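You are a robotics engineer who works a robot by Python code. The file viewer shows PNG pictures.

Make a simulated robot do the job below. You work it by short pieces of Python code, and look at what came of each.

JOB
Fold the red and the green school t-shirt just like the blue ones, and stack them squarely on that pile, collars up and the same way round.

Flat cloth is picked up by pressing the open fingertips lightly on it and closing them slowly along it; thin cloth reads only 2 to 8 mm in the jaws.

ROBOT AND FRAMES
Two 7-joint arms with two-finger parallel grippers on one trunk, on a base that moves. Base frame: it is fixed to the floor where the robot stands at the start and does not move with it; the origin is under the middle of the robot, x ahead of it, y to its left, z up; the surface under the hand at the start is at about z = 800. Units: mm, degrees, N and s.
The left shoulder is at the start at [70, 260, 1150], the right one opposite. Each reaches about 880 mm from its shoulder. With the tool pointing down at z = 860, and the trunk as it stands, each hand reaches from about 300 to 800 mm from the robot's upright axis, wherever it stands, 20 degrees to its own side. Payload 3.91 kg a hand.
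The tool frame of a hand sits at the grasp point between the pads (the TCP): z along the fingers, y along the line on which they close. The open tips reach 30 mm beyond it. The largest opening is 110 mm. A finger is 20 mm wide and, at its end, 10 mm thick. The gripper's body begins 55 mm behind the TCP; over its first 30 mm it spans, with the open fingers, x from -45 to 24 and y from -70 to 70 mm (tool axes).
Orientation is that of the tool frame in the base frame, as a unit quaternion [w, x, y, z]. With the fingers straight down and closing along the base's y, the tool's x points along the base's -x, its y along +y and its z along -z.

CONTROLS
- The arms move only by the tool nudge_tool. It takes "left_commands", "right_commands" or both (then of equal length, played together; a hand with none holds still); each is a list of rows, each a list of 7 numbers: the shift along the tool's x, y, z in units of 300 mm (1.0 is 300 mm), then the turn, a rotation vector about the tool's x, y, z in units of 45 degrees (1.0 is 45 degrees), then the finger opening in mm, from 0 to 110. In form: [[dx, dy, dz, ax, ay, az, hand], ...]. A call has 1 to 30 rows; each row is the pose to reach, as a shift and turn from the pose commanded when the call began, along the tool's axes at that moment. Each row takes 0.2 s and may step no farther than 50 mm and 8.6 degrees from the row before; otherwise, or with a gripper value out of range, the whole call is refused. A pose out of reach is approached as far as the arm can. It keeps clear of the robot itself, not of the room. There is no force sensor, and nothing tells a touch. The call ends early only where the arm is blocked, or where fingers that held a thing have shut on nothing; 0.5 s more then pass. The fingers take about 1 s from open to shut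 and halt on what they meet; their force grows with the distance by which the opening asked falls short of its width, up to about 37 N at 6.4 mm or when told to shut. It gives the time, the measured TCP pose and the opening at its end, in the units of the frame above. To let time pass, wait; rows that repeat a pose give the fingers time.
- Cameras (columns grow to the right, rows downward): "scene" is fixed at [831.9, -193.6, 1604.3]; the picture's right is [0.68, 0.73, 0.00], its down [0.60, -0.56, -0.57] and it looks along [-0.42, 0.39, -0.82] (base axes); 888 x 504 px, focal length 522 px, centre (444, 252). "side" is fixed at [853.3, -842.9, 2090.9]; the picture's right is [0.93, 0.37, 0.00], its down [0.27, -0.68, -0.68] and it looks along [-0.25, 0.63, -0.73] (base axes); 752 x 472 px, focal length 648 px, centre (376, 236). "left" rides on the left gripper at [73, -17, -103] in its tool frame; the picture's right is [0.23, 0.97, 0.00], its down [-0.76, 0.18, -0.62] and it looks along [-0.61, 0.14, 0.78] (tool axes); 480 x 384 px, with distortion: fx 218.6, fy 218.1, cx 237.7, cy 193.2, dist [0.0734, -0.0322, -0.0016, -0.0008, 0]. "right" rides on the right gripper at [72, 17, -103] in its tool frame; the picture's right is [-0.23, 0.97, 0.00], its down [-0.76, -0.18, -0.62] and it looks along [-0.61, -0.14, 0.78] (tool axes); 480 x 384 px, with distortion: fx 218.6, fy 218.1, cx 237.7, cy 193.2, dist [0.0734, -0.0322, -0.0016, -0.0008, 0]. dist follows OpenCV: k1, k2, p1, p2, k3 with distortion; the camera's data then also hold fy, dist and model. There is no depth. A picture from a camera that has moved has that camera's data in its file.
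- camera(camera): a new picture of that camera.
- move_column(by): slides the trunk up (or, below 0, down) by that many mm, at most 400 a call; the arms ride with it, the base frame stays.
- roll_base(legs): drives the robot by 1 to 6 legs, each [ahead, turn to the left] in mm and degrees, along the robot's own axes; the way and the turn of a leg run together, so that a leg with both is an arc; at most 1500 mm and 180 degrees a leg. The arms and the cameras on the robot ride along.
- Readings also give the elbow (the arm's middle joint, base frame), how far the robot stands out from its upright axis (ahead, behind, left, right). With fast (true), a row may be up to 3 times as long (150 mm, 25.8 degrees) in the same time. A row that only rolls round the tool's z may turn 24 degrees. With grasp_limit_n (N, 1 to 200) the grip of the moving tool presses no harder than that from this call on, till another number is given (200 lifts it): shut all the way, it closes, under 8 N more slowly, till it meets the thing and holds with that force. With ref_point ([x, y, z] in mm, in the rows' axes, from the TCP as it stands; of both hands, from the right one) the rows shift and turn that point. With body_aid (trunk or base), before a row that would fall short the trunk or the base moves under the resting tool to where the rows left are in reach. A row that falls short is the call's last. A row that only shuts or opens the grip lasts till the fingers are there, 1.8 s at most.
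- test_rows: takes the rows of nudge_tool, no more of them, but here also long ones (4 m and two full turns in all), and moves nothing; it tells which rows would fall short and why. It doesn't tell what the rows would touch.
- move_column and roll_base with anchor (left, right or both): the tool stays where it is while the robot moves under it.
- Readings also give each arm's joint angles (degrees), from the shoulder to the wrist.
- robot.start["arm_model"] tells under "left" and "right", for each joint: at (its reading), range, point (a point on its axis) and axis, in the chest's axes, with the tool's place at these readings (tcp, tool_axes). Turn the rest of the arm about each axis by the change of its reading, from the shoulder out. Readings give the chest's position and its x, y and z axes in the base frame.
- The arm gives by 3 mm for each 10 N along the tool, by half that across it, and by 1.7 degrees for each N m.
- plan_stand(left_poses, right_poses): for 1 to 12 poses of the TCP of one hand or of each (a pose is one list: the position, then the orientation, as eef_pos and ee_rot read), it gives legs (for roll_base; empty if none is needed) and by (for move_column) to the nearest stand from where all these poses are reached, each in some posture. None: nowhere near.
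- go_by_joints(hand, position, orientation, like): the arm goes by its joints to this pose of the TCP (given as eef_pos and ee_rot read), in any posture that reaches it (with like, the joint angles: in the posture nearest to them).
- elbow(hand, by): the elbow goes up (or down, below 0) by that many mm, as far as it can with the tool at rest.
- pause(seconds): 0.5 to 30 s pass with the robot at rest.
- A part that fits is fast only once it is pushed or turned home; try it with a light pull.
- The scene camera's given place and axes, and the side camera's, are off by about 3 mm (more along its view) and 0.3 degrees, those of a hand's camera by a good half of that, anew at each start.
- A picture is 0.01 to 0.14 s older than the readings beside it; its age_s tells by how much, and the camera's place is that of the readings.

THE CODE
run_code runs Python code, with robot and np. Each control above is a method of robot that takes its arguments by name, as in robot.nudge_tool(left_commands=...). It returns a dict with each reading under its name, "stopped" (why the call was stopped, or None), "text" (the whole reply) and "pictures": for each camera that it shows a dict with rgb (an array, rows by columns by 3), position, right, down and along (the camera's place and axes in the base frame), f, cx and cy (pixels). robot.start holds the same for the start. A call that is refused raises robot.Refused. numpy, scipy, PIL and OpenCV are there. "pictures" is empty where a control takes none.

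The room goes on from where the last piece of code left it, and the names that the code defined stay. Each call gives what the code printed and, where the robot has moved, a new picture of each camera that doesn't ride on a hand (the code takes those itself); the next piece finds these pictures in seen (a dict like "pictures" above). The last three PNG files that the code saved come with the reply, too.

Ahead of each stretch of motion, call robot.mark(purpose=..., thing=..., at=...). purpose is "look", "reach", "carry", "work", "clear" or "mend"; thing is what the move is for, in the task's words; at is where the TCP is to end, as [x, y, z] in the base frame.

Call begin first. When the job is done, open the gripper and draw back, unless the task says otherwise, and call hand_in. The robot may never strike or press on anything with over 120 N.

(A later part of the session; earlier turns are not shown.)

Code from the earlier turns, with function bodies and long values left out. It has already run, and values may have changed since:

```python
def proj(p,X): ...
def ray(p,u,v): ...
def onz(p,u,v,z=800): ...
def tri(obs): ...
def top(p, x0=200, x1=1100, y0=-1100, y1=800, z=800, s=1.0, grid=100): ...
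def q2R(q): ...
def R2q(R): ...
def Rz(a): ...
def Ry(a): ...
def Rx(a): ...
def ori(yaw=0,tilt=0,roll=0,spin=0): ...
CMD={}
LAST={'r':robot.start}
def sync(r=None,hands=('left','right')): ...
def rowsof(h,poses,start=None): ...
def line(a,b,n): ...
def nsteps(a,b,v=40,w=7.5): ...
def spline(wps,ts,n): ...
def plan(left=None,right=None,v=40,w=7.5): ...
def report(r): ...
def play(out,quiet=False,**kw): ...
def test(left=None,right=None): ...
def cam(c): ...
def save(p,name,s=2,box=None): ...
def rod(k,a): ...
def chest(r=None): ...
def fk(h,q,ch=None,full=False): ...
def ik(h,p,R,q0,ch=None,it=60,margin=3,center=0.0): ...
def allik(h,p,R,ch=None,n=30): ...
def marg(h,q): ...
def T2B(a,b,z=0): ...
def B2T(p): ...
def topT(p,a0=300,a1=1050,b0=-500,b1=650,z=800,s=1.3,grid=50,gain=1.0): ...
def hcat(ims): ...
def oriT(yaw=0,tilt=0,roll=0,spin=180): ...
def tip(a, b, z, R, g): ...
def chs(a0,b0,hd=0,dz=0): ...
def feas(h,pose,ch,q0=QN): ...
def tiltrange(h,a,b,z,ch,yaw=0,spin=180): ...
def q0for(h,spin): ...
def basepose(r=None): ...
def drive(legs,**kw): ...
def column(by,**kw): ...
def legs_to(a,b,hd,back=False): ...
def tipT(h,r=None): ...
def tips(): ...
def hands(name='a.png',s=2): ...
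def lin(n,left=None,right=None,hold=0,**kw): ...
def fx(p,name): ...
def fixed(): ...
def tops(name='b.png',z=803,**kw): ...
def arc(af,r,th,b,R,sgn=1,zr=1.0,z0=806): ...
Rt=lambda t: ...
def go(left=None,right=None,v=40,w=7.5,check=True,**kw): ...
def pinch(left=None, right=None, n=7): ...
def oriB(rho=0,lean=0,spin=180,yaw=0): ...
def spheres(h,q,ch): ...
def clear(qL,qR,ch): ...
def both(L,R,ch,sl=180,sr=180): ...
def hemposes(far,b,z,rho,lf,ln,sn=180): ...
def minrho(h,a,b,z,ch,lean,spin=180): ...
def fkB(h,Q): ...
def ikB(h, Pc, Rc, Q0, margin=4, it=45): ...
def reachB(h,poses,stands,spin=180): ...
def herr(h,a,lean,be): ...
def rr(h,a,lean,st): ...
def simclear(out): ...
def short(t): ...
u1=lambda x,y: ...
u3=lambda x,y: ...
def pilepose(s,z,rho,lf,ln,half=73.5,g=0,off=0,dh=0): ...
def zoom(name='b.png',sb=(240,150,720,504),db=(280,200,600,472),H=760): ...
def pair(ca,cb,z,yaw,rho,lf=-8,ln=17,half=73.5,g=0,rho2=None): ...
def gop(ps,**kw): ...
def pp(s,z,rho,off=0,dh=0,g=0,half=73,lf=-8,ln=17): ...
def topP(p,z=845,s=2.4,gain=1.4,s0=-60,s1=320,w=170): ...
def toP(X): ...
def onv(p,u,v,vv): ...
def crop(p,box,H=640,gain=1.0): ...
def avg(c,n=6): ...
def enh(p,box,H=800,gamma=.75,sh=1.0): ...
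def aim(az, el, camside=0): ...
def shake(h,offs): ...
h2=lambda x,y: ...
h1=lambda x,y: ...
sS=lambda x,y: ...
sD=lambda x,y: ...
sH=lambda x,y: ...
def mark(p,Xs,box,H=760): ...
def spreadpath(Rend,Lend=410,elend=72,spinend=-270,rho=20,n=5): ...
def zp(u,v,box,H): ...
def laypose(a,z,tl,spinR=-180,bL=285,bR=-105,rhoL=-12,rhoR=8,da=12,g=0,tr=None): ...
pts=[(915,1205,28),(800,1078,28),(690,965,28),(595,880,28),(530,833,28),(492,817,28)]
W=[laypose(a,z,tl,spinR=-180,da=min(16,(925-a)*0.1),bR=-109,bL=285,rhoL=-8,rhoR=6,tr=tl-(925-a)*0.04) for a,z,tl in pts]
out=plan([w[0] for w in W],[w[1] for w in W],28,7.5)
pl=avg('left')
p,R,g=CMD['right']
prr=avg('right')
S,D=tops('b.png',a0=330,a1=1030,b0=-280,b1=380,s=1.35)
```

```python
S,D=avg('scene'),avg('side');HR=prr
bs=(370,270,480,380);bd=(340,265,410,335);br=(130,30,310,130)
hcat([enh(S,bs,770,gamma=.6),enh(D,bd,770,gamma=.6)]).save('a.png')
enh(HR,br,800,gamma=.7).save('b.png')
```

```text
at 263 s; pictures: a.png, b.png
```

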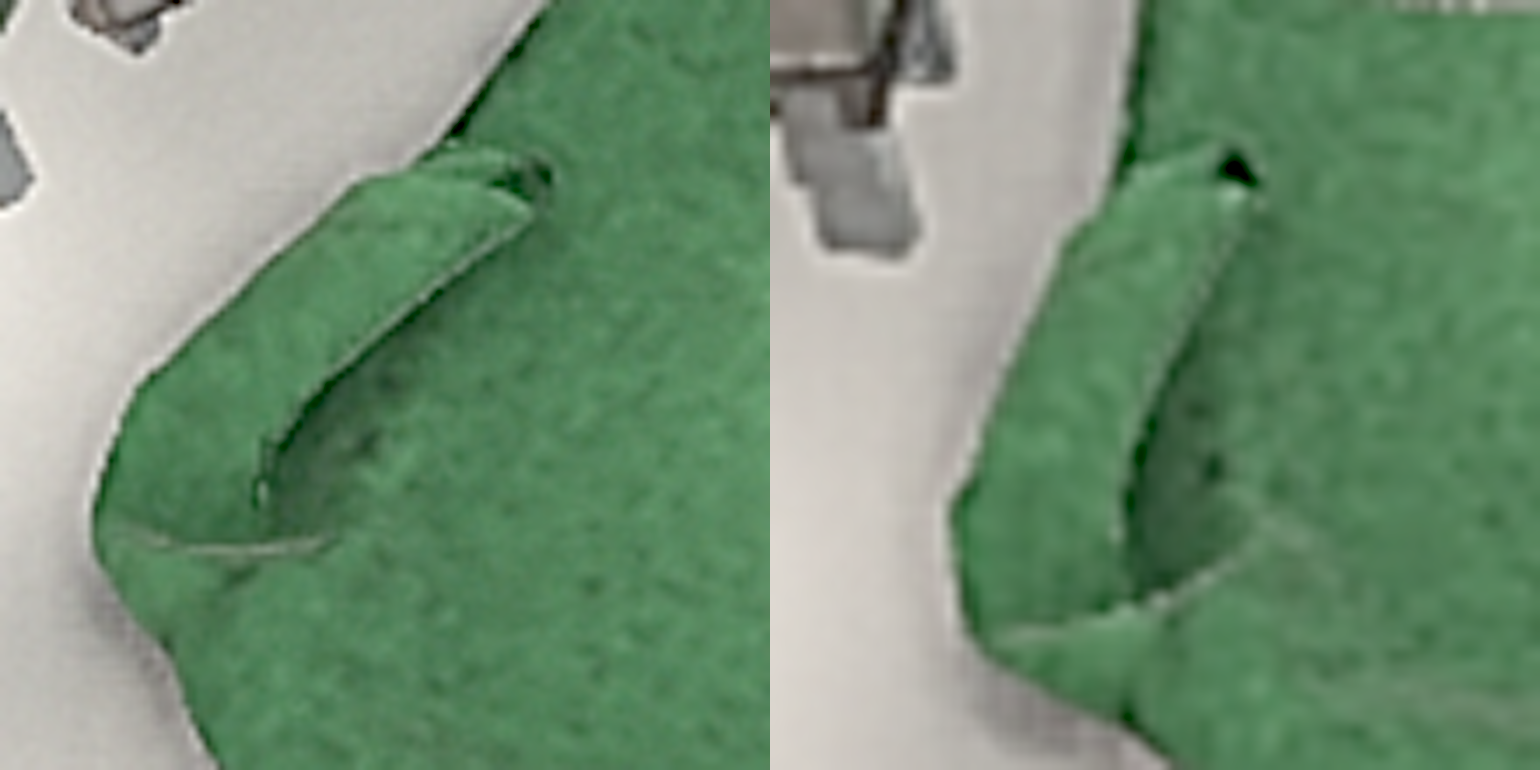

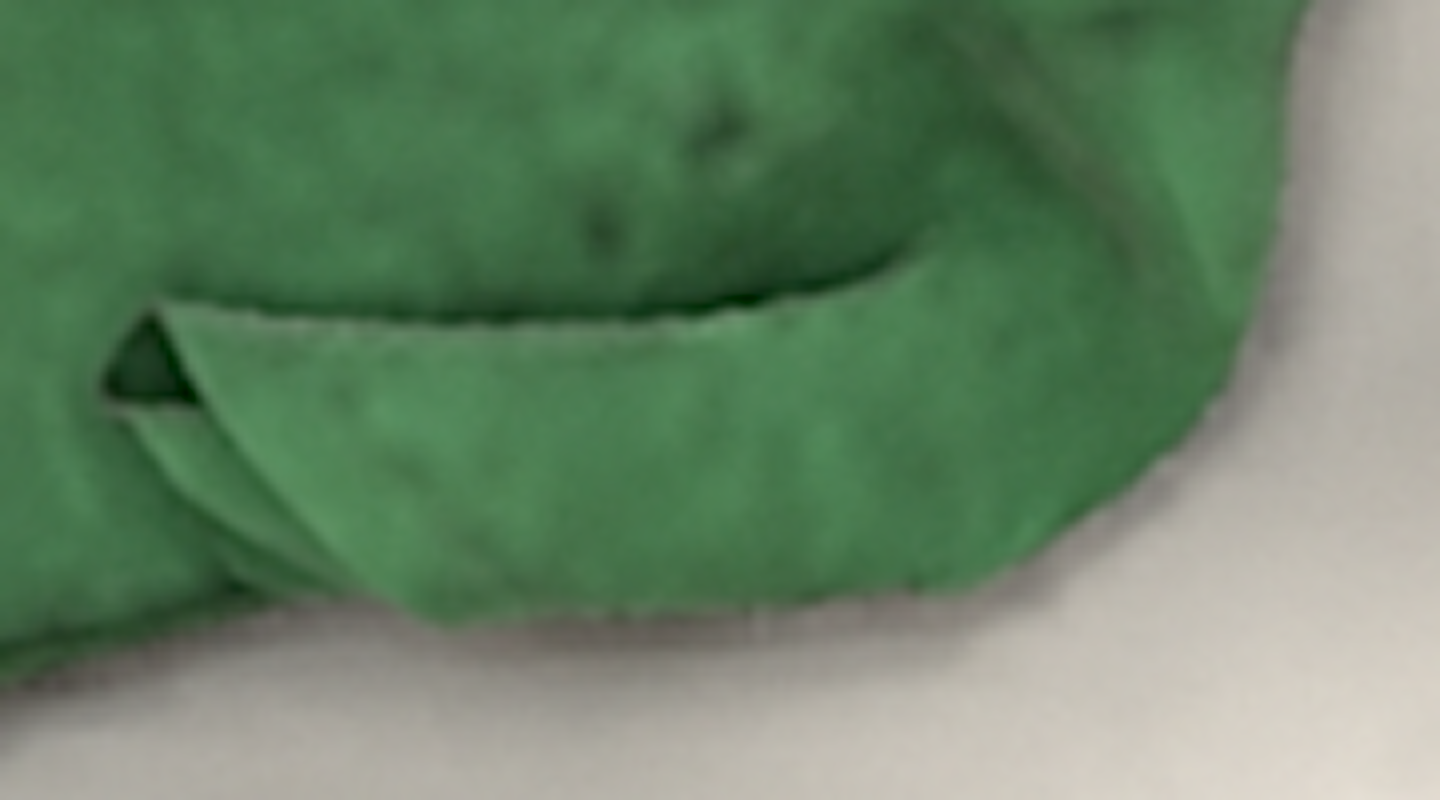

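```python
def T3(*obs):
    o=[]
    for p,box,H,u,v in obs:
        a,b=zp(u,v,box,H)
        if 'dist' in p: a-=.5;b-=.5
        o.append((p,a,b))
    X,res=tri(o);return np.round(B2T(X),1),res
print('tip',T3((S,bs,770,533,212),(D,bd,770,1250-770,190),(HR,br,800,158,303)))
print('low corner',T3((S,bs,770,530,155),(D,bd,770,1228-770,145),(HR,br,800,105,400)))
print('cuff fold',T3((S,bs,770,358,182),(D,bd,770,1066-770,238),(HR,br,800,440,625)))
print('shoulder fold',T3((S,bs,770,135,390),(D,bd,770,952-770,505),(HR,br,800,985,585)))
print('notch',T3((S,bs,770,262,505),(D,bd,770,1125-770,570),(HR,br,800,925,235)))
topT(HR,400,600,-180,80,z=812,s=5,gain=1.3).save('a.png')
```

```text
tip (array([518.3,   3.3, 826.3]), [array([-0.8, -0.3]), array([0.9, 0.4]), array([-0.5,  1.3])])
low corner (array([510.3,  14. , 828.6]), [array([-0.6,  0.3]), array([0.4, 0.2]), array([-0.9,  1.1])])
cuff fold (array([477.7, -15.3, 823.4]), [array([-1.3,  0.4]), array([0.2, 0.3]), array([-2.4, -0. ])])
shoulder fold (array([467. , -89.7, 819.9]), [array([-1.3, -0.1]), array([0.6, 0.2]), array([-1.3,  0. ])])
notch (array([505.5, -89.4, 804.5]), [array([-0.7, -0.3]), array([0.6, 0.2]), array([-0.4,  0.6])])
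at 263 s; pictures: a.png
```

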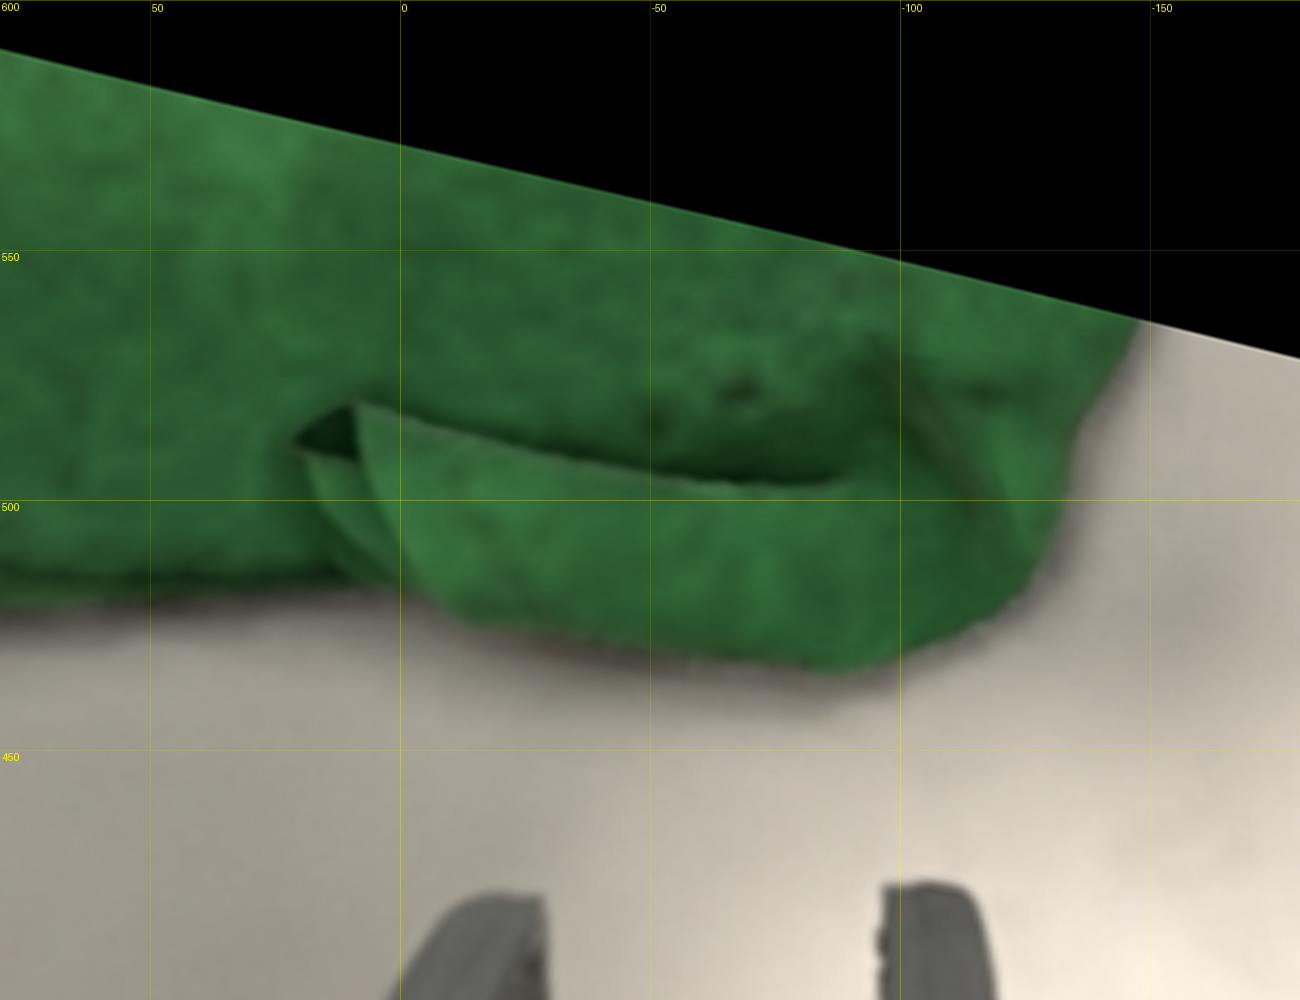

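```python
print(basepose())
ch=chest()
Lnow=CMD['left']
for sp in(-90,-270):
    for a,z,tl in[(530,822,-35),(492,820,-35),(492,820,-28),(440,870,0),(405,830,25),(450,930,10),(560,975,-5),(640,930,-20),(700,825,-25),(700,825,-35)]:
        R=tip(a,-15,z,oriB(0,tl,sp),0)
        m,q=feas('right',R,ch,q0for('right',sp));m2,q2=feas('right',R,chs(270,75,0,187),q0for('right',sp));m3,q3=feas('right',R,chs(270,75,0,120),q0for('right',sp))
        print(sp,a,z,tl,m,np.round(q),'|',m2,m3)
for a,z,tl in[(491,818,28),(505,850,15),(547,865,-5),(585,845,-20),(598,822,-25),(598,822,-35)]:
    L=tip(a,287,z,oriB(-8,tl,-270),0);q0=np.array(LAST['r']['left_joint angles'],float)
    m,q=feas('left',L,ch,q0);m2,q2=feas('left',L,chs(270,75,0,187),q0);print(a,z,tl,m,np.round(q),'|',m2,np.round(q2))
```

```text
(np.float64(139.8118261191799), np.float64(75.14774299485121), -0.5)
-90 530 822 -35 17 [  74.    0. -124.   65.  -67.   31. -115.] | 19 20
-90 492 820 -35 18 [  73.    4. -120.   76.  -66.   24. -108.] | 19 20
-90 492 820 -28 18 [  73.    7. -117.   84.  -66.   13. -103.] | 19 20
-90 440 870 0 16 [  79.    4. -122.  124.  -68.  -27.  -62.] | 5 -38
-90 405 830 25 -29 [  71.  -20. -144.  125.  -81.  -51.  -22.] | -94 -126
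-90 450 930 10 8 [  92.   -7. -126.  136.  -70.  -31.  -40.] | -54 -89
-90 560 975 -5 19 [  97.   11. -115.  112.  -65.    3.  -81.] | 9 4
-90 640 930 -20 17 [  91.    2. -122.   71.  -67.   30. -111.] | 19 20
-90 700 825 -25 -57 [  72.  -16. -144.   20.  -66.   59. -132.] | 18 18
-90 700 825 -35 -117 [  72.  -16. -144.   19.  -68.   70. -132.] | 14 18
-270 530 822 -35 15 [  74.    0. -122.   64.  -69.   30.   64.] | 18 19
-270 492 820 -35 16 [  72.    4. -119.   75.  -68.   23.   71.] | 18 19
-270 492 820 -28 17 [  72.    7. -116.   84.  -67.   13.   76.] | 18 19
-270 440 870 0 15 [  79.    4. -121.  124.  -69.  -27.  118.] | 5 -37
-270 405 830 25 -47 [  73.  -20. -144.  129.  -81.  -52.  169.] | -96 -126
-270 450 930 10 8 [  92.   -7. -126.  136.  -70.  -31.  140.] | -60 -89
-270 560 975 -5 19 [  97.   11. -114.  112.  -65.    3.   99.] | 9 4
-270 640 930 -20 16 [  90.    2. -121.   70.  -68.   28.   67.] | 19 20
-270 700 825 -25 -57 [  72.  -16. -144.   19.  -67.   59.   47.] | 15 17
-270 700 825 -35 -113 [  72.  -16. -144.   18.  -69.   69.   46.] | 15 15
491 818 28 6 [  50.   47. -120.  127.   11.  -70. -166.] | 9 [  41.   34. -120.  135.  -70.  -97.  -83.]
505 850 15 16 [  61.   42. -103.  128.  -62.  -51. -105.] | 3 [  70.   23. -144.  141.  -46.  -75.  -81.]
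547 865 -5 21 [  75.   37. -107.  111.  -63.  -13. -110.] | 12 [  68.   39. -111.  132.  -65.  -30.  -94.]
585 845 -20 21 [  78.   27. -114.   84.  -63.   13. -123.] | 20 [  71.   36. -110.  111.  -64.   -4. -109.]
598 822 -25 21 [  76.   20. -119.   70.  -63.   23. -130.] | 20 [  69.   32. -112.  100.  -64.    3. -116.]
598 822 -35 13 [  77.   10. -134.   54.  -62.   46. -136.] | 19 [  71.   27. -117.   90.  -65.   18. -121.]
at 263 s; pictures: none, as the robot has not moved
```

```python
Rs_=oriB(0,-35,-90)
W=[tip(520,-35,890,oriB(0,-18,-125),30),tip(538,-14,845,oriB(0,-33,-93),28),tip(537,-13,823,Rs_,28)]
out=plan([CMD['left']]*3,W,35,7.5);simclear(out)
robot.mark(purpose='reach',thing='near sleeve of the green t-shirt',at=list(tip(494,-13,821,Rs_,0)[0]))
go(right=W,v=35)
print(tips())
prr=avg('right');S=avg('scene');D=avg('side')
hcat([enh(prr,(130,60,370,260),700),enh(S,(370,230,530,370),700)]).save('a.png')
```

```text
clearance arms 201 chest 122 ik err 0
t=265.8 stopped=None
  left [410.8 377.4 843.8] err [-0.6 -0.1  0.6] 0.1deg w=2.4 q=[55, 44, -127, 126, 12, -70, -162]
  right [546.5  97.9 848.8] err [0.7 1.1 1.2] 0.3deg w=27.6 q=[77, -2, -130, 65, -61, 36, -112]
  tips [[491.3, 285.0, 817.5], [537.9, -11.9, 824.2]]
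None
at 266 s; pictures: scene, side, a.png
```

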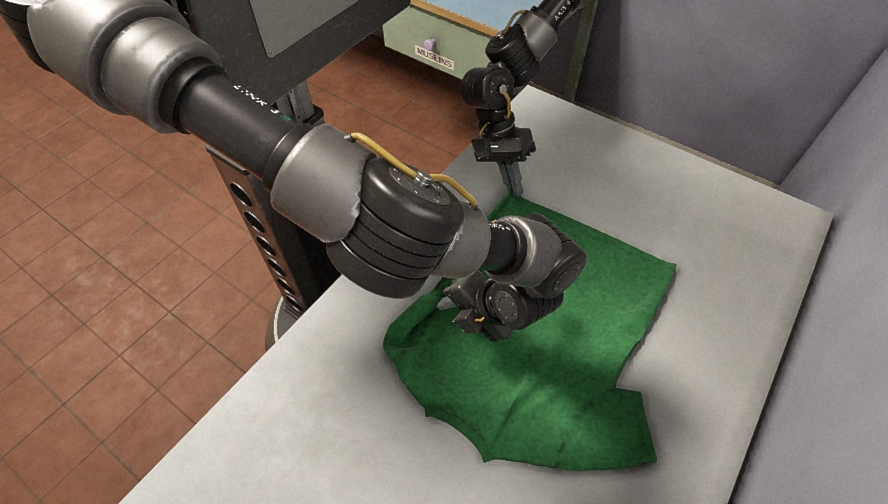

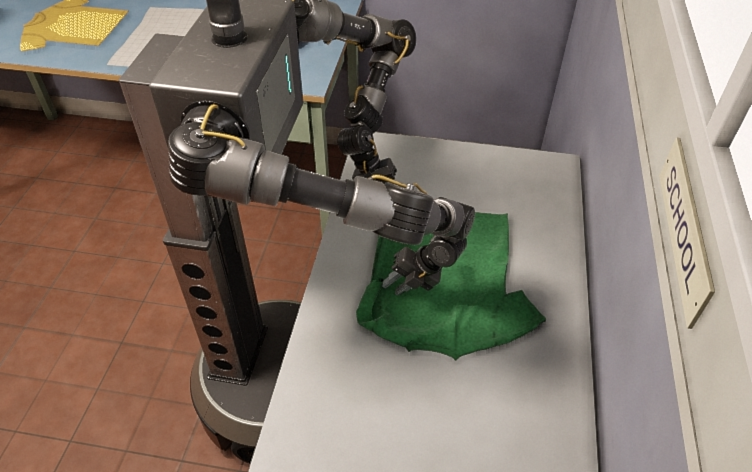

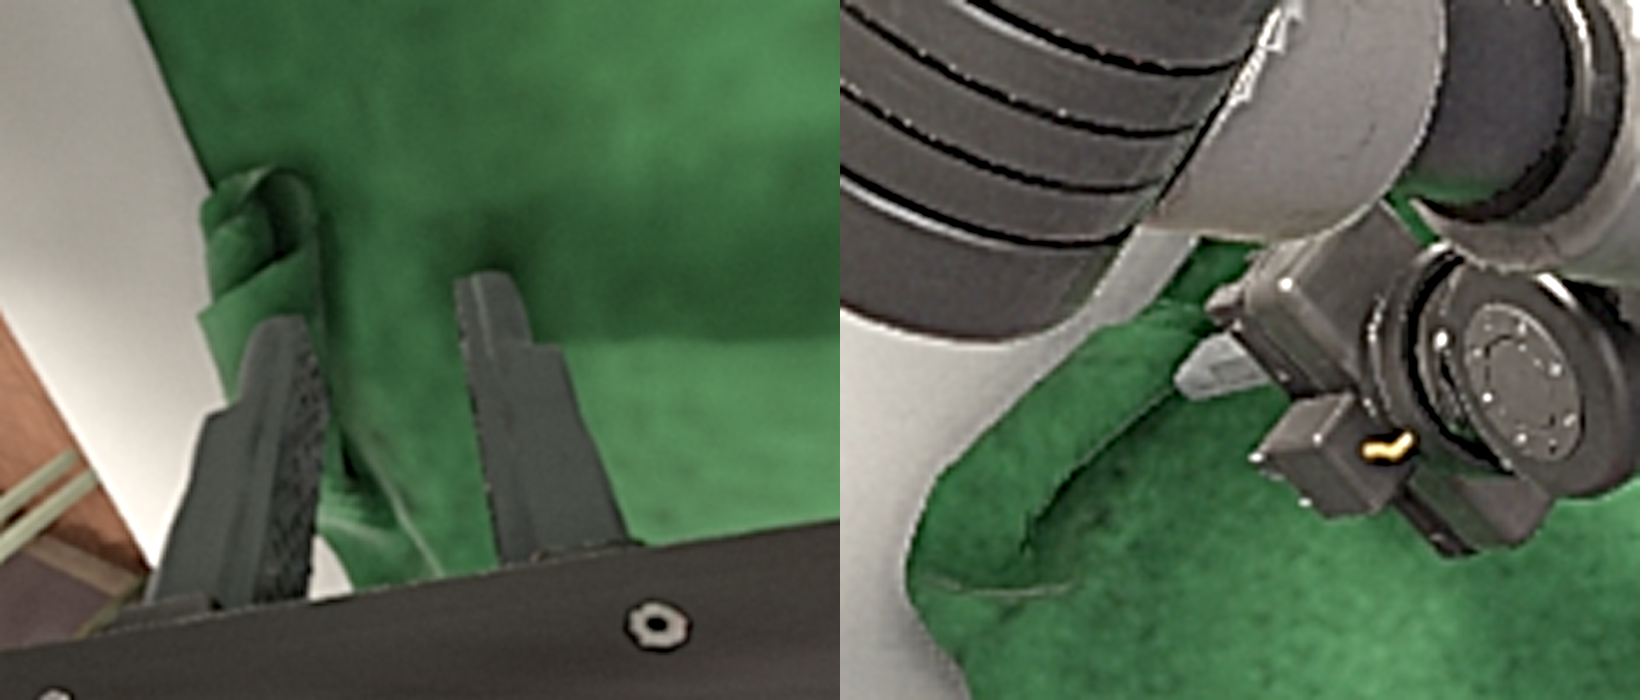

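```python
lin(4,right=tip(496,-14,823,Rs_,34))
H1=cam('right')
lin(1,right=tip(496,-14,823,Rs_,0),hold=1)
prr=avg('right');S=avg('scene');D=avg('side')
hcat([enh(H1,(130,60,370,260),520),enh(prr,(130,60,370,260),520),enh(S,(370,230,530,370),520)]).save('d.png')
```

```text
t=267.3 stopped=None
  left [410.6 377.3 843.8] err [-0.8 -0.2  0.6] 0.1deg w=2.4 q=[55, 44, -127, 126, 12, -70, -162]
  right [505.9  88.1 848.5] err [0.1 0.4 0.9] 0.3deg w=32.9 q=[76, 3, -126, 77, -60, 28, -105]
t=269.2 stopped=None
  left [410.6 377.5 843.7] err [-0.8  0.   0.5] 0.1deg w=2.4 q=[55, 44, -127, 126, 12, -70, -162]
  right [506.3  88.4 848.4] err [0.5 0.7 0.8] 0.3deg w=2.8 q=[76, 3, -126, 77, -60, 28, -106]
at 270 s; pictures: scene, side, d.png
```

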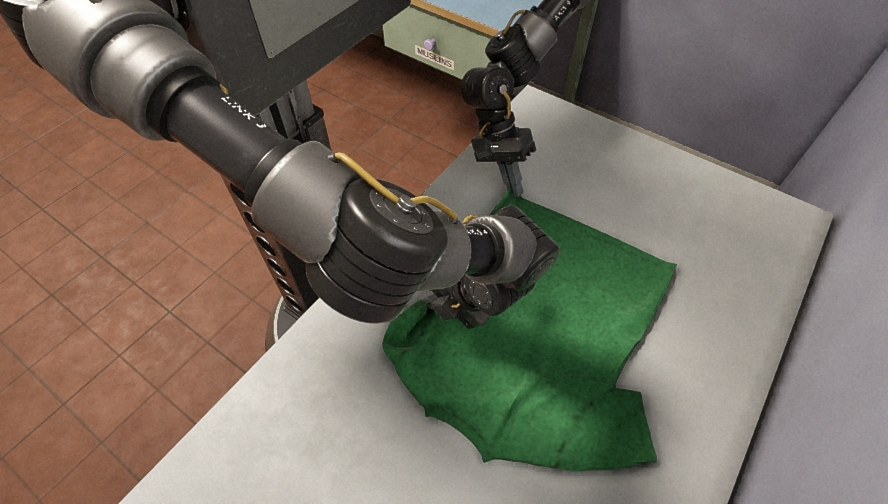

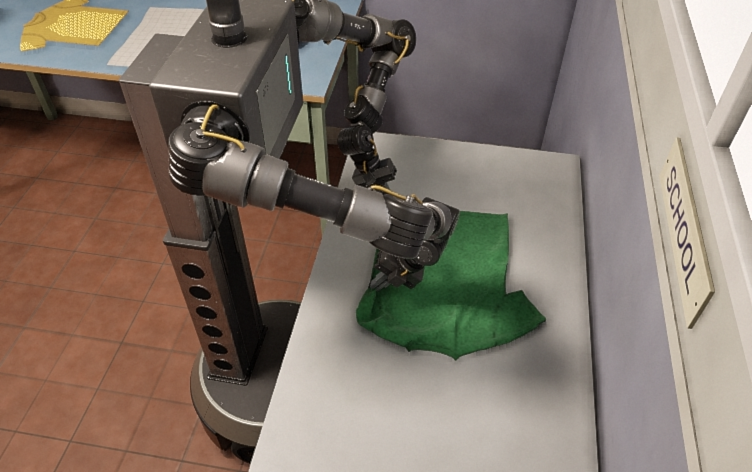

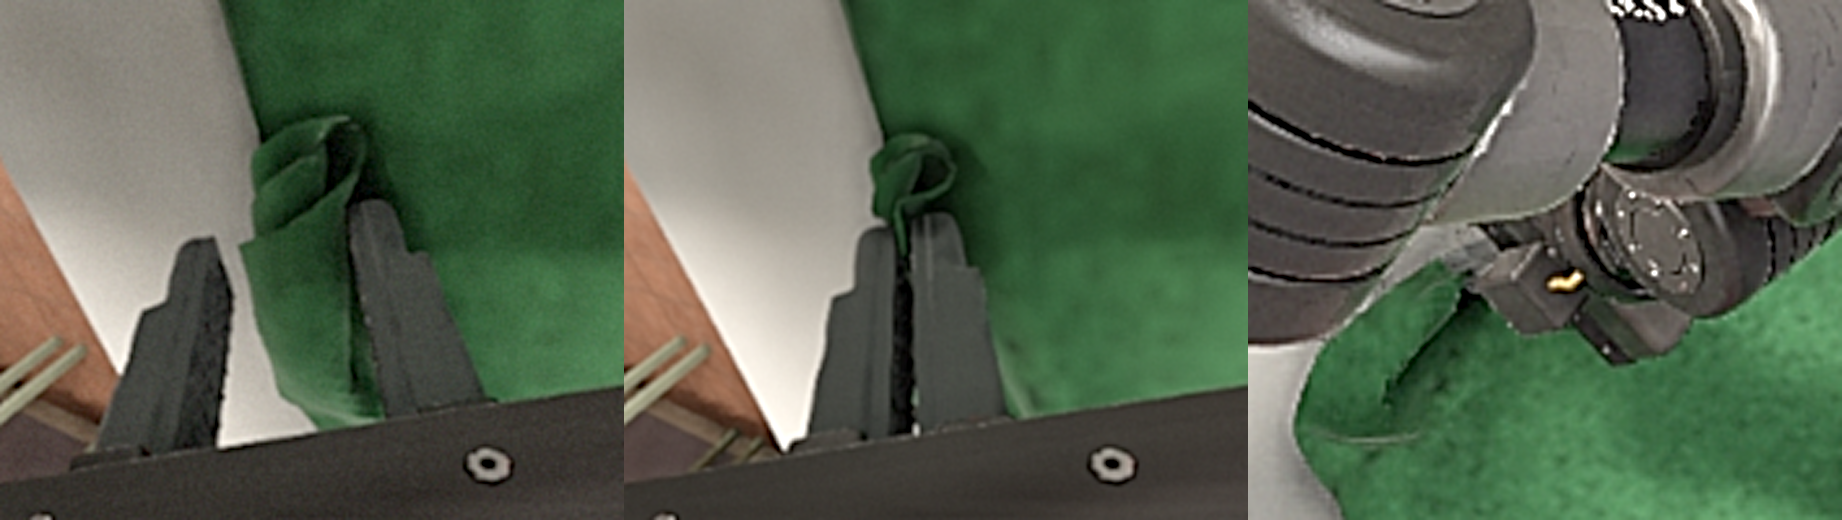

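```python
W=[tip(478,-18,850,oriB(0,-22,-90),0),tip(440,-27,856,oriB(0,-2,-90),0)]
robot.mark(purpose='work',thing='open out the near sleeve of the green t-shirt',at=list(W[-1][0]))
go(right=W,v=22)
prr=avg('right');S=avg('scene');D=avg('side');pl=avg('left')
hcat([enh(prr,(100,0,380,260),620),enh(S,(330,230,530,430),620),enh(D,(320,240,440,360),620)]).save('a.png')
enh(pl,(0,0,480,384),600).save('b.png')
```

```text
t=271.0 stopped=None
  left [410.3 377.8 843.8] err [-1.1  0.3  0.6] 0.2deg w=2.4 q=[55, 44, -127, 126, 12, -70, -162]
  right [437.5  61.6 887.6] err [-0.2  0.9  1.6] 0.2deg w=2.8 q=[79, 6, -124, 122, -64, -26, -67]
at 271 s; pictures: scene, side, a.png, b.png
```

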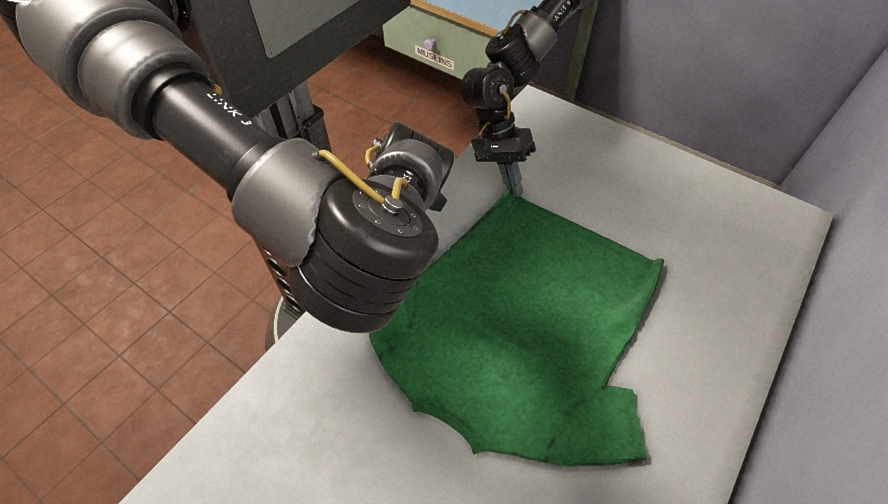

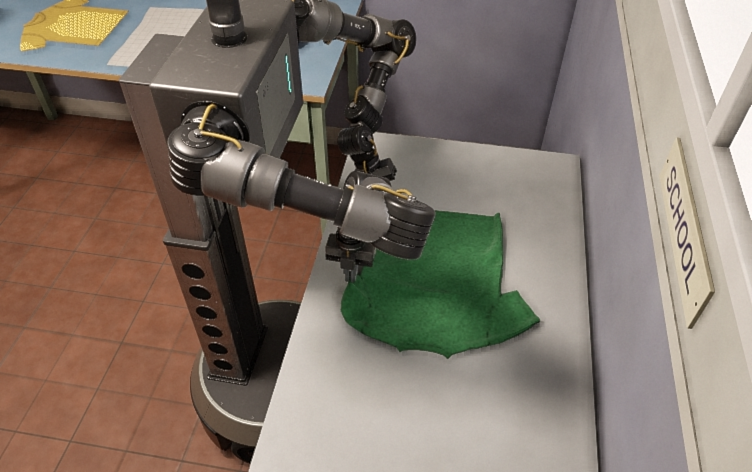

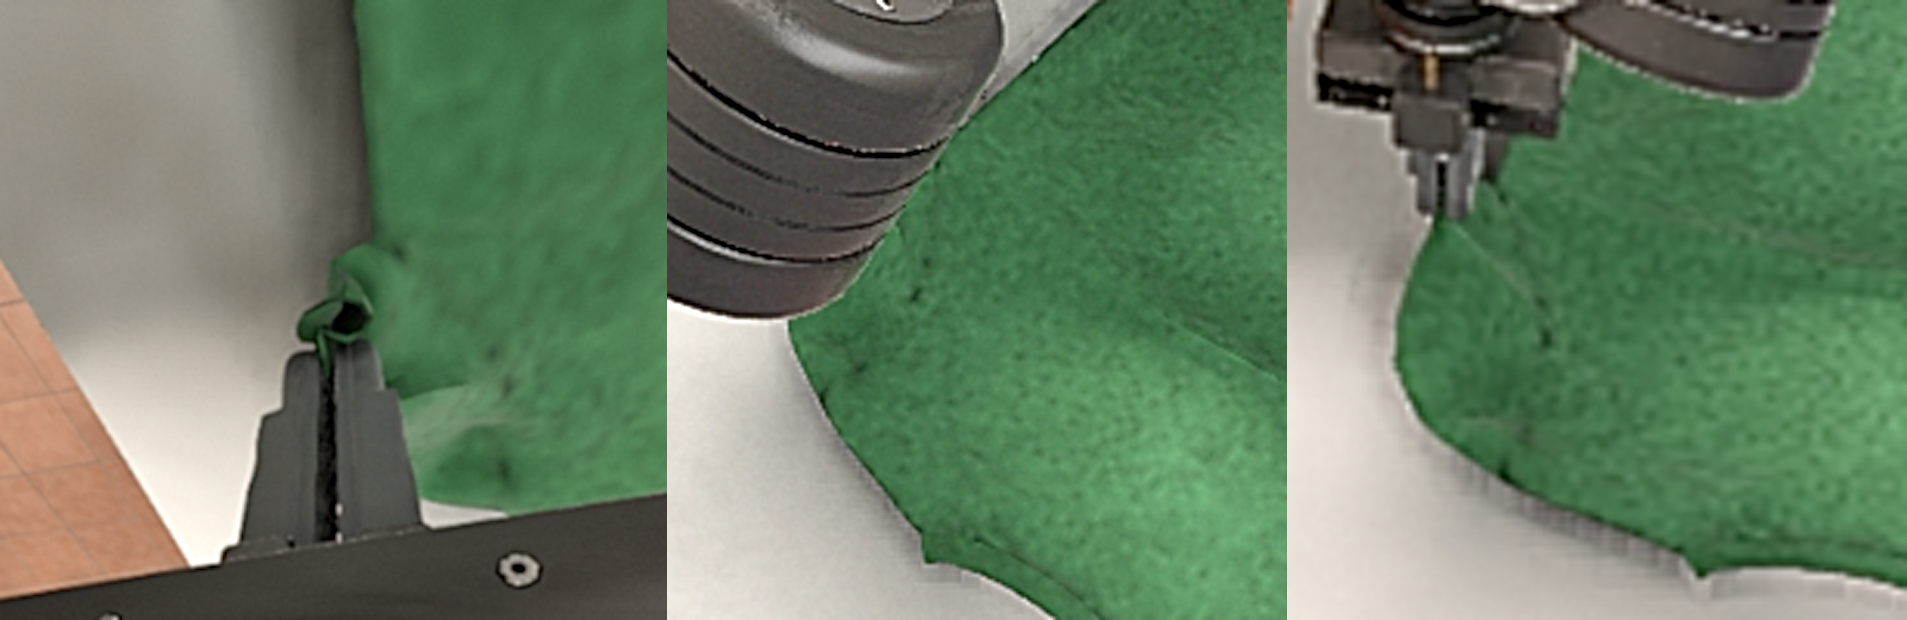

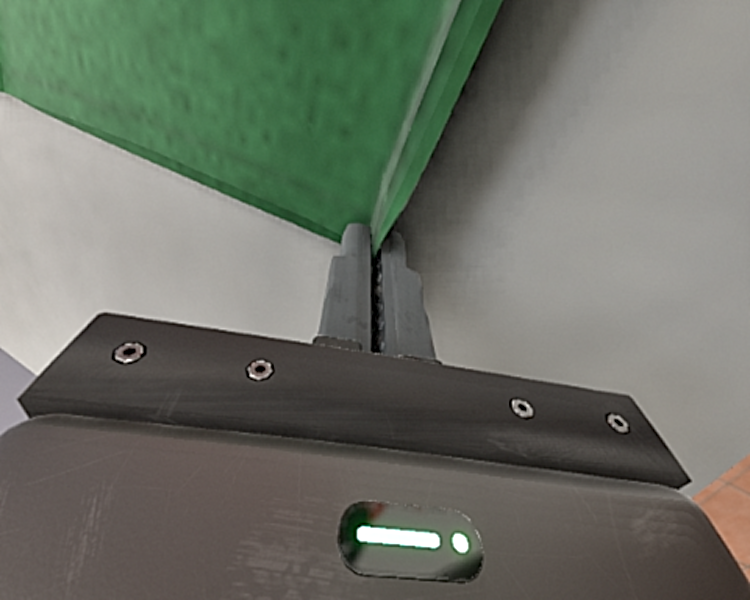

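```python
hcat([topT(D,330,1030,-280,380,z=803,s=1.35,gain=1.25),topT(S,330,1030,-280,380,z=803,s=1.35,gain=1.25)]).save('b.png')
prr=avg('right',12);D=avg('side',12)
hcat([enh(prr,(195,85,315,235),900,gamma=.6),enh(D,(330,260,410,350),900,gamma=.6)]).save('a.png')
```

```text
at 271 s; pictures: b.png, a.png
```

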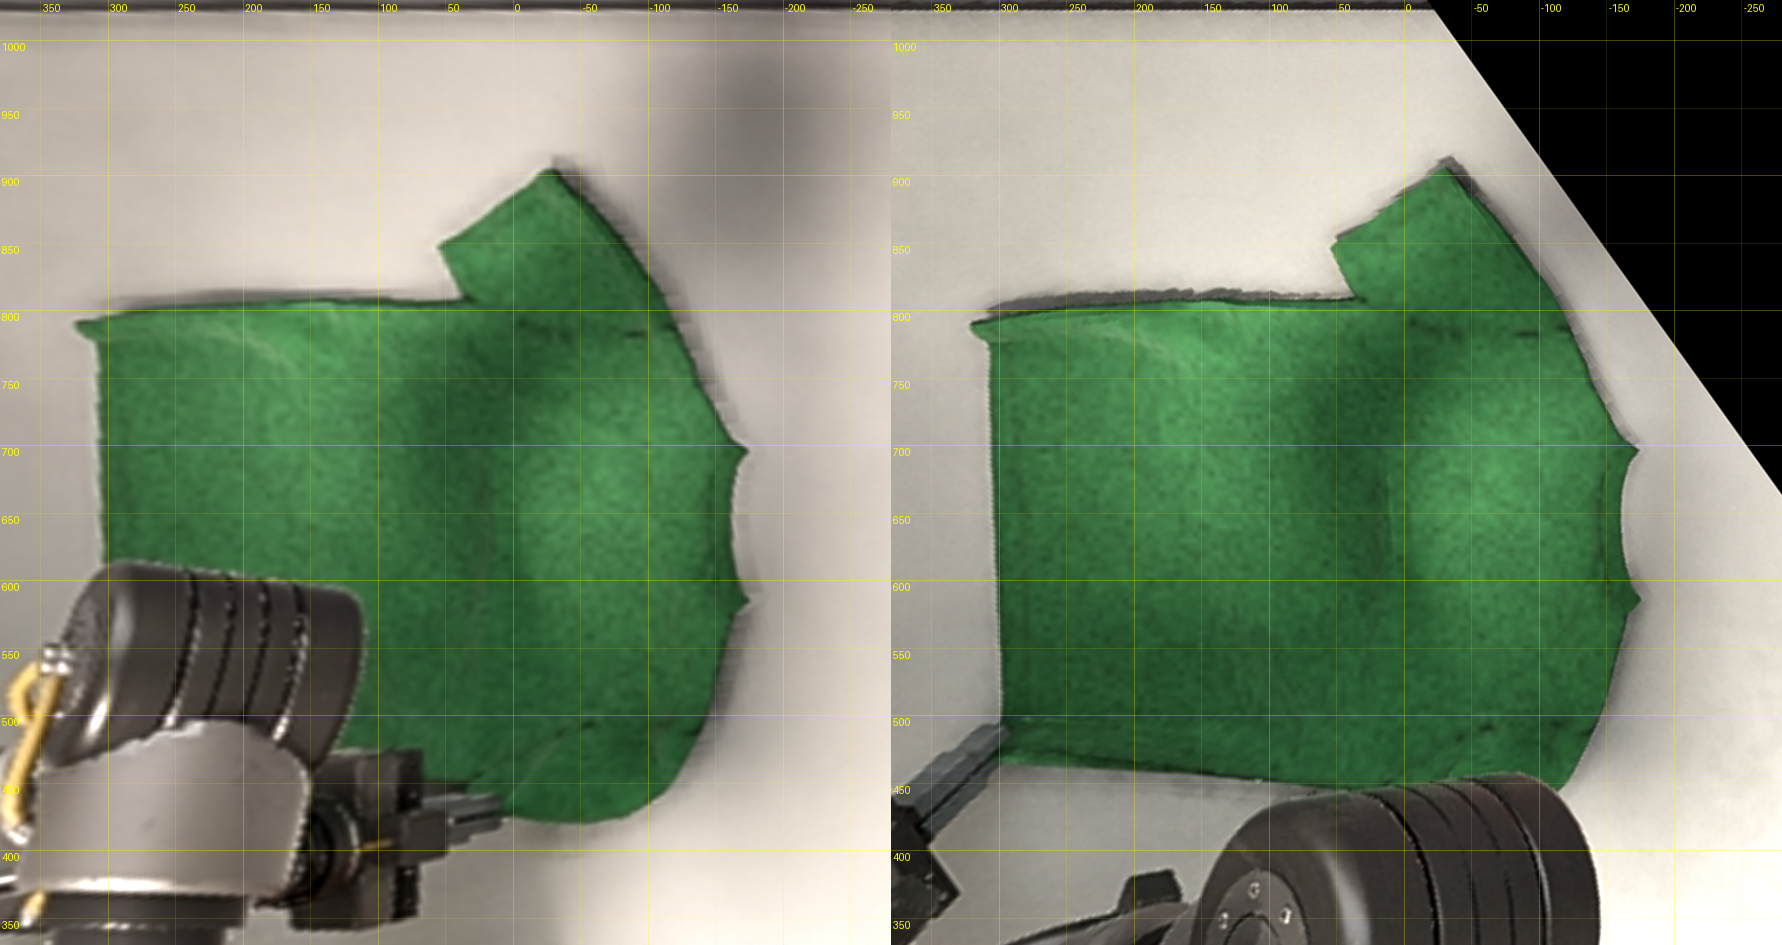

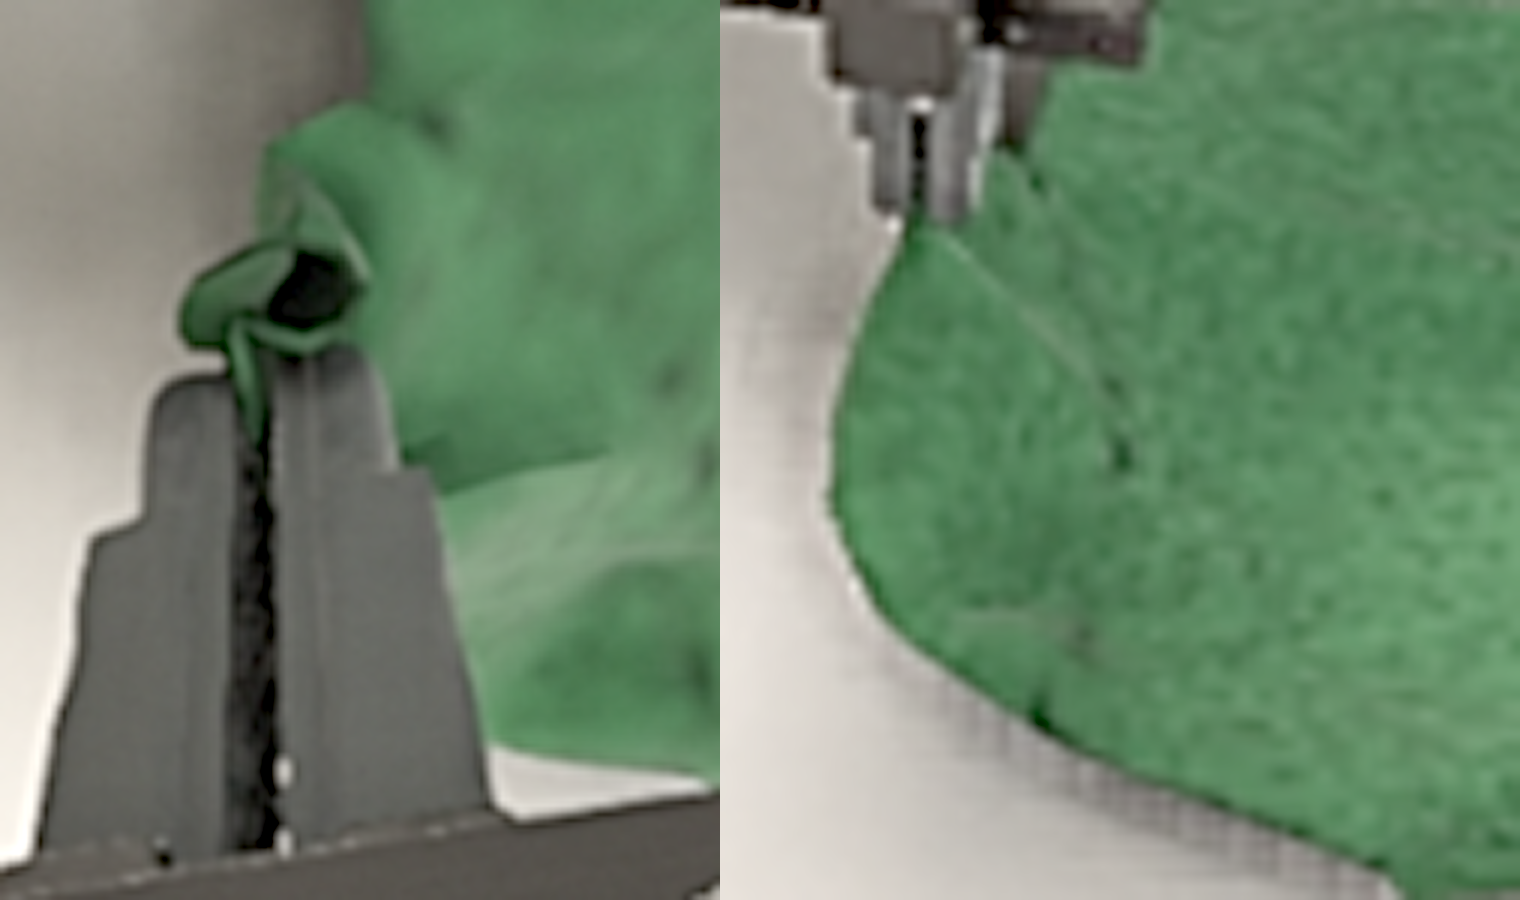

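```python
qL=np.array(LAST['r']['left_joint angles'],float);qR=np.array(LAST['r']['right_joint angles'],float)
def chk(poses,stands):
    for nm,(L,R) in poses.items():
        o=[]
        for s in stands:
            ch=chs(*s);mL,a=feas('left',L,ch,np.array([70,30,-115,100,-63,0,-115.]));mR,b=feas('right',R,ch,np.array([75,5,-120,100,-65,0,-95.]));o.append((mL,mR)+clear(a,b,ch))
        print(nm,o)
def PL(a,z,tl,b=285,rho=-6,g=0): return tip(a,b,z,oriB(rho,tl,-270),g)
def PR(a,z,tl,b=-15,rho=0,g=0): return tip(a,b,z,oriB(rho,tl,-90),g)
poses={'120':(PL(567,850,-15),PR(603,900,-18)),'end':(PL(591,822,-30),PR(659,824,-30)),'away':(PL(630,850,-30),PR(700,850,-30)),
 'far':(PL(790,800,0,b=295),PR(890,800,0,b=-25)),'fartop':(PL(733,865,0),PR(736,950,5)),'farend':(PL(675,826,30),PR(595,830,30)),'faraway':(PL(640,850,30),PR(560,860,25))}
chk(poses,[(140,75,0,187),(230,75,0,187),(250,75,0,187),(270,75,0,187),(250,75,0,120)])
```

```text
120 [(20, 18, 122, 142), (19, 19, 122, 148), (19, 19, 122, 148), (19, 19, 122, 148), (18, 20, 122, 151)]
end [(20, -45, 114, 97), (19, 17, 124, 123), (19, 17, 124, 127), (19, 18, 124, 129), (18, 18, 124, 139)]
away [(14, -81, 108, 101), (19, 14, 125, 119), (19, 17, 125, 125), (19, 17, 125, 129), (18, 18, 125, 135)]
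far [(15, -127, 150, 119), (29, -35, 152, 112), (28, -7, 157, 103), (27, 14, 158, 107), (24, 16, 158, 119)]
fartop [(25, 18, 131, 143), (23, 18, 131, 150), (22, 18, 131, 150), (22, 18, 131, 150), (20, 19, 131, 147)]
farend [(35, 12, 130, 130), (28, 3, 130, 103), (25, -8, 128, 100), (22, -22, 116, 95), (15, -22, 139, 94)]
faraway [(33, 11, 126, 131), (19, 3, 126, 99), (17, -12, 130, 91), (15, -23, 129, 83), (5, -20, 123, 69)]
at 271 s; pictures: none, as the robot has not moved
```

```python
poses={'120':(PL(567,850,-15),PR(603,900,-18)),'end':(PL(591,822,-30),PR(659,824,-30)),'away':(PL(630,850,-30),PR(700,850,-30)),
 'far':(PL(790,800,0,b=295),PR(892,800,0,b=-25)),'farend':(PL(675,826,30),PR(590,830,25)),'faraway':(PL(640,850,30),PR(555,860,20))}
st=[]
for L,th in[(90,8),(100,8),(110,8),(90,14),(100,14),(80,20),(95,20)]:
    t=np.radians(th);st.append((140+L*np.sin(t)/t,75+L*(1-np.cos(t))/t,th,187))
print(np.round(st));chk(poses,st)
```

```text
[[230.  81.   8. 187.]
 [240.  82.   8. 187.]
 [250.  83.   8. 187.]
 [229.  86.  14. 187.]
 [239.  87.  14. 187.]
 [218.  89.  20. 187.]
 [233.  91.  20. 187.]]
120 [(20, 19, 122, 163), (20, 19, 122, 163), (19, 19, 122, 163), (20, 18, 122, 150), (20, 18, 122, 150), (20, 18, 122, 137), (20, 18, 122, 138)]
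end [(19, 18, 124, 144), (19, 18, 124, 146), (19, 18, 124, 147), (18, 19, 124, 129), (18, 19, 124, 130), (13, 19, 124, 110), (15, 19, 124, 113)]
away [(18, 18, 125, 143), (18, 18, 125, 145), (18, 18, 125, 146), (18, 18, 125, 126), (18, 18, 125, 128), (5, 18, 125, 106), (10, 18, 125, 110)]
far [(29, 17, 159, 121), (29, 26, 159, 126), (29, 25, 159, 131), (19, 26, 159, 116), (21, 25, 159, 119), (-7, 26, 163, 88), (6, 25, 159, 96)]
farend [(34, 3, 128, 112), (32, 3, 127, 109), (31, -8, 125, 108), (37, -11, 124, 118), (37, -16, 122, 117), (35, -18, 122, 122), (36, -26, 120, 116)]
faraway [(25, 3, 123, 92), (24, 3, 122, 86), (22, -8, 120, 81), (30, -12, 118, 88), (28, -17, 116, 84), (36, -21, 115, 88), (34, -28, 111, 82)]
at 271 s; pictures: none, as the robot has not moved
```

```python
poses={'end':(PL(591,822,-30),PR(659,824,-30)),'away':(PL(630,850,-30),PR(700,850,-30)),
 'far':(PL(790,800,0,b=295),PR(892,800,0,b=-25)),'far5':(PL(790,800,0,b=295),PR(892,800,5,b=-25)),'farend':(PL(675,826,30),PR(590,830,25,b=-25,rho=12)),'faraway':(PL(640,850,30),PR(555,860,20,b=-25,rho=12))}
st=[]
for L,th in[(90,8),(100,8),(100,4),(110,4),(120,0.1),(130,0.1)]:
    t=np.radians(th);st.append((140+L*np.sin(t)/t,75+L*(1-np.cos(t))/t,th,187))
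print(np.round(st));chk(poses,st)
```

```text
[[230.  81.   8. 187.]
 [240.  82.   8. 187.]
 [240.  78.   4. 187.]
 [250.  79.   4. 187.]
 [260.  75.   0. 187.]
 [270.  75.   0. 187.]]
end [(19, 18, 124, 144), (19, 18, 124, 146), (19, 18, 124, 136), (19, 18, 124, 138), (19, 18, 124, 128), (19, 18, 124, 130)]
away [(18, 18, 125, 143), (18, 18, 125, 145), (19, 17, 125, 135), (19, 17, 125, 137), (19, 17, 125, 127), (19, 17, 125, 129)]
far [(29, 17, 159, 121), (29, 26, 159, 126), (29, 4, 159, 109), (28, 16, 159, 113), (28, 3, 159, 103), (27, 13, 159, 106)]
far5 [(29, 28, 154, 132), (29, 27, 154, 136), (29, 22, 154, 119), (28, 25, 154, 124), (28, 18, 154, 112), (27, 21, 154, 116)]
farend [(34, 13, 165, 127), (32, 7, 165, 120), (29, 13, 165, 129), (28, 9, 165, 122), (24, 10, 165, 122), (23, 6, 165, 115)]
faraway [(25, 3, 163, 89), (24, 3, 162, 84), (21, 8, 163, 91), (20, 3, 163, 83), (16, 7, 163, 84), (15, 3, 162, 77)]
at 271 s; pictures: none, as the robot has not moved
```

```python
def AL(th,tl,r=52,af=541,b=286,zr=1.0,z0=808,rho=-6,sgn=1): return arc(af,r,th,b,oriB(rho,tl,-270),sgn,zr,z0)
def AR(th,tl,r=118,af=544,b=-20,zr=0.93,z0=806,rho=0,sgn=1): return arc(af,r,th,b,oriB(rho,tl,-90),sgn,zr,z0)
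Ls=[AL(50,14),AL(85,0),AL(118,-14)];Rs=[AR(55,-2,b=-25),AR(88,-8,b=-22),AR(118,-17,b=-20)]
out=plan(Ls,Rs,25,7.5);simclear(out)
robot.mark(purpose='work',thing='fold the near side of the green t-shirt',at=list(Rs[-1][0]))
go(left=Ls,right=Rs,v=25)
prr=avg('right');S=avg('scene');D=avg('side');pl=avg('left')
hcat([enh(pl,(0,0,480,300),560),enh(prr,(0,0,480,300),560)]).save('a.png')
hcat([enh(S,(360,170,700,490),760),enh(D,(330,180,560,380),760)]).save('b.png')
```

```text
clearance arms 127 chest 142 ik err 0
t=274.5 stopped=None
  left [503.3 396.9 883.3] err [-0.9  0.4  0.4] 0.5deg w=2.4 q=[82, 28, -121, 98, -56, 4, -112]
  right [599.7 101.  933.4] err [-0.4  0.4  1.8] 0.4deg w=2.8 q=[88, 7, -120, 85, -64, 17, -103]
at 276 s; pictures: scene, side, a.png, b.png
```

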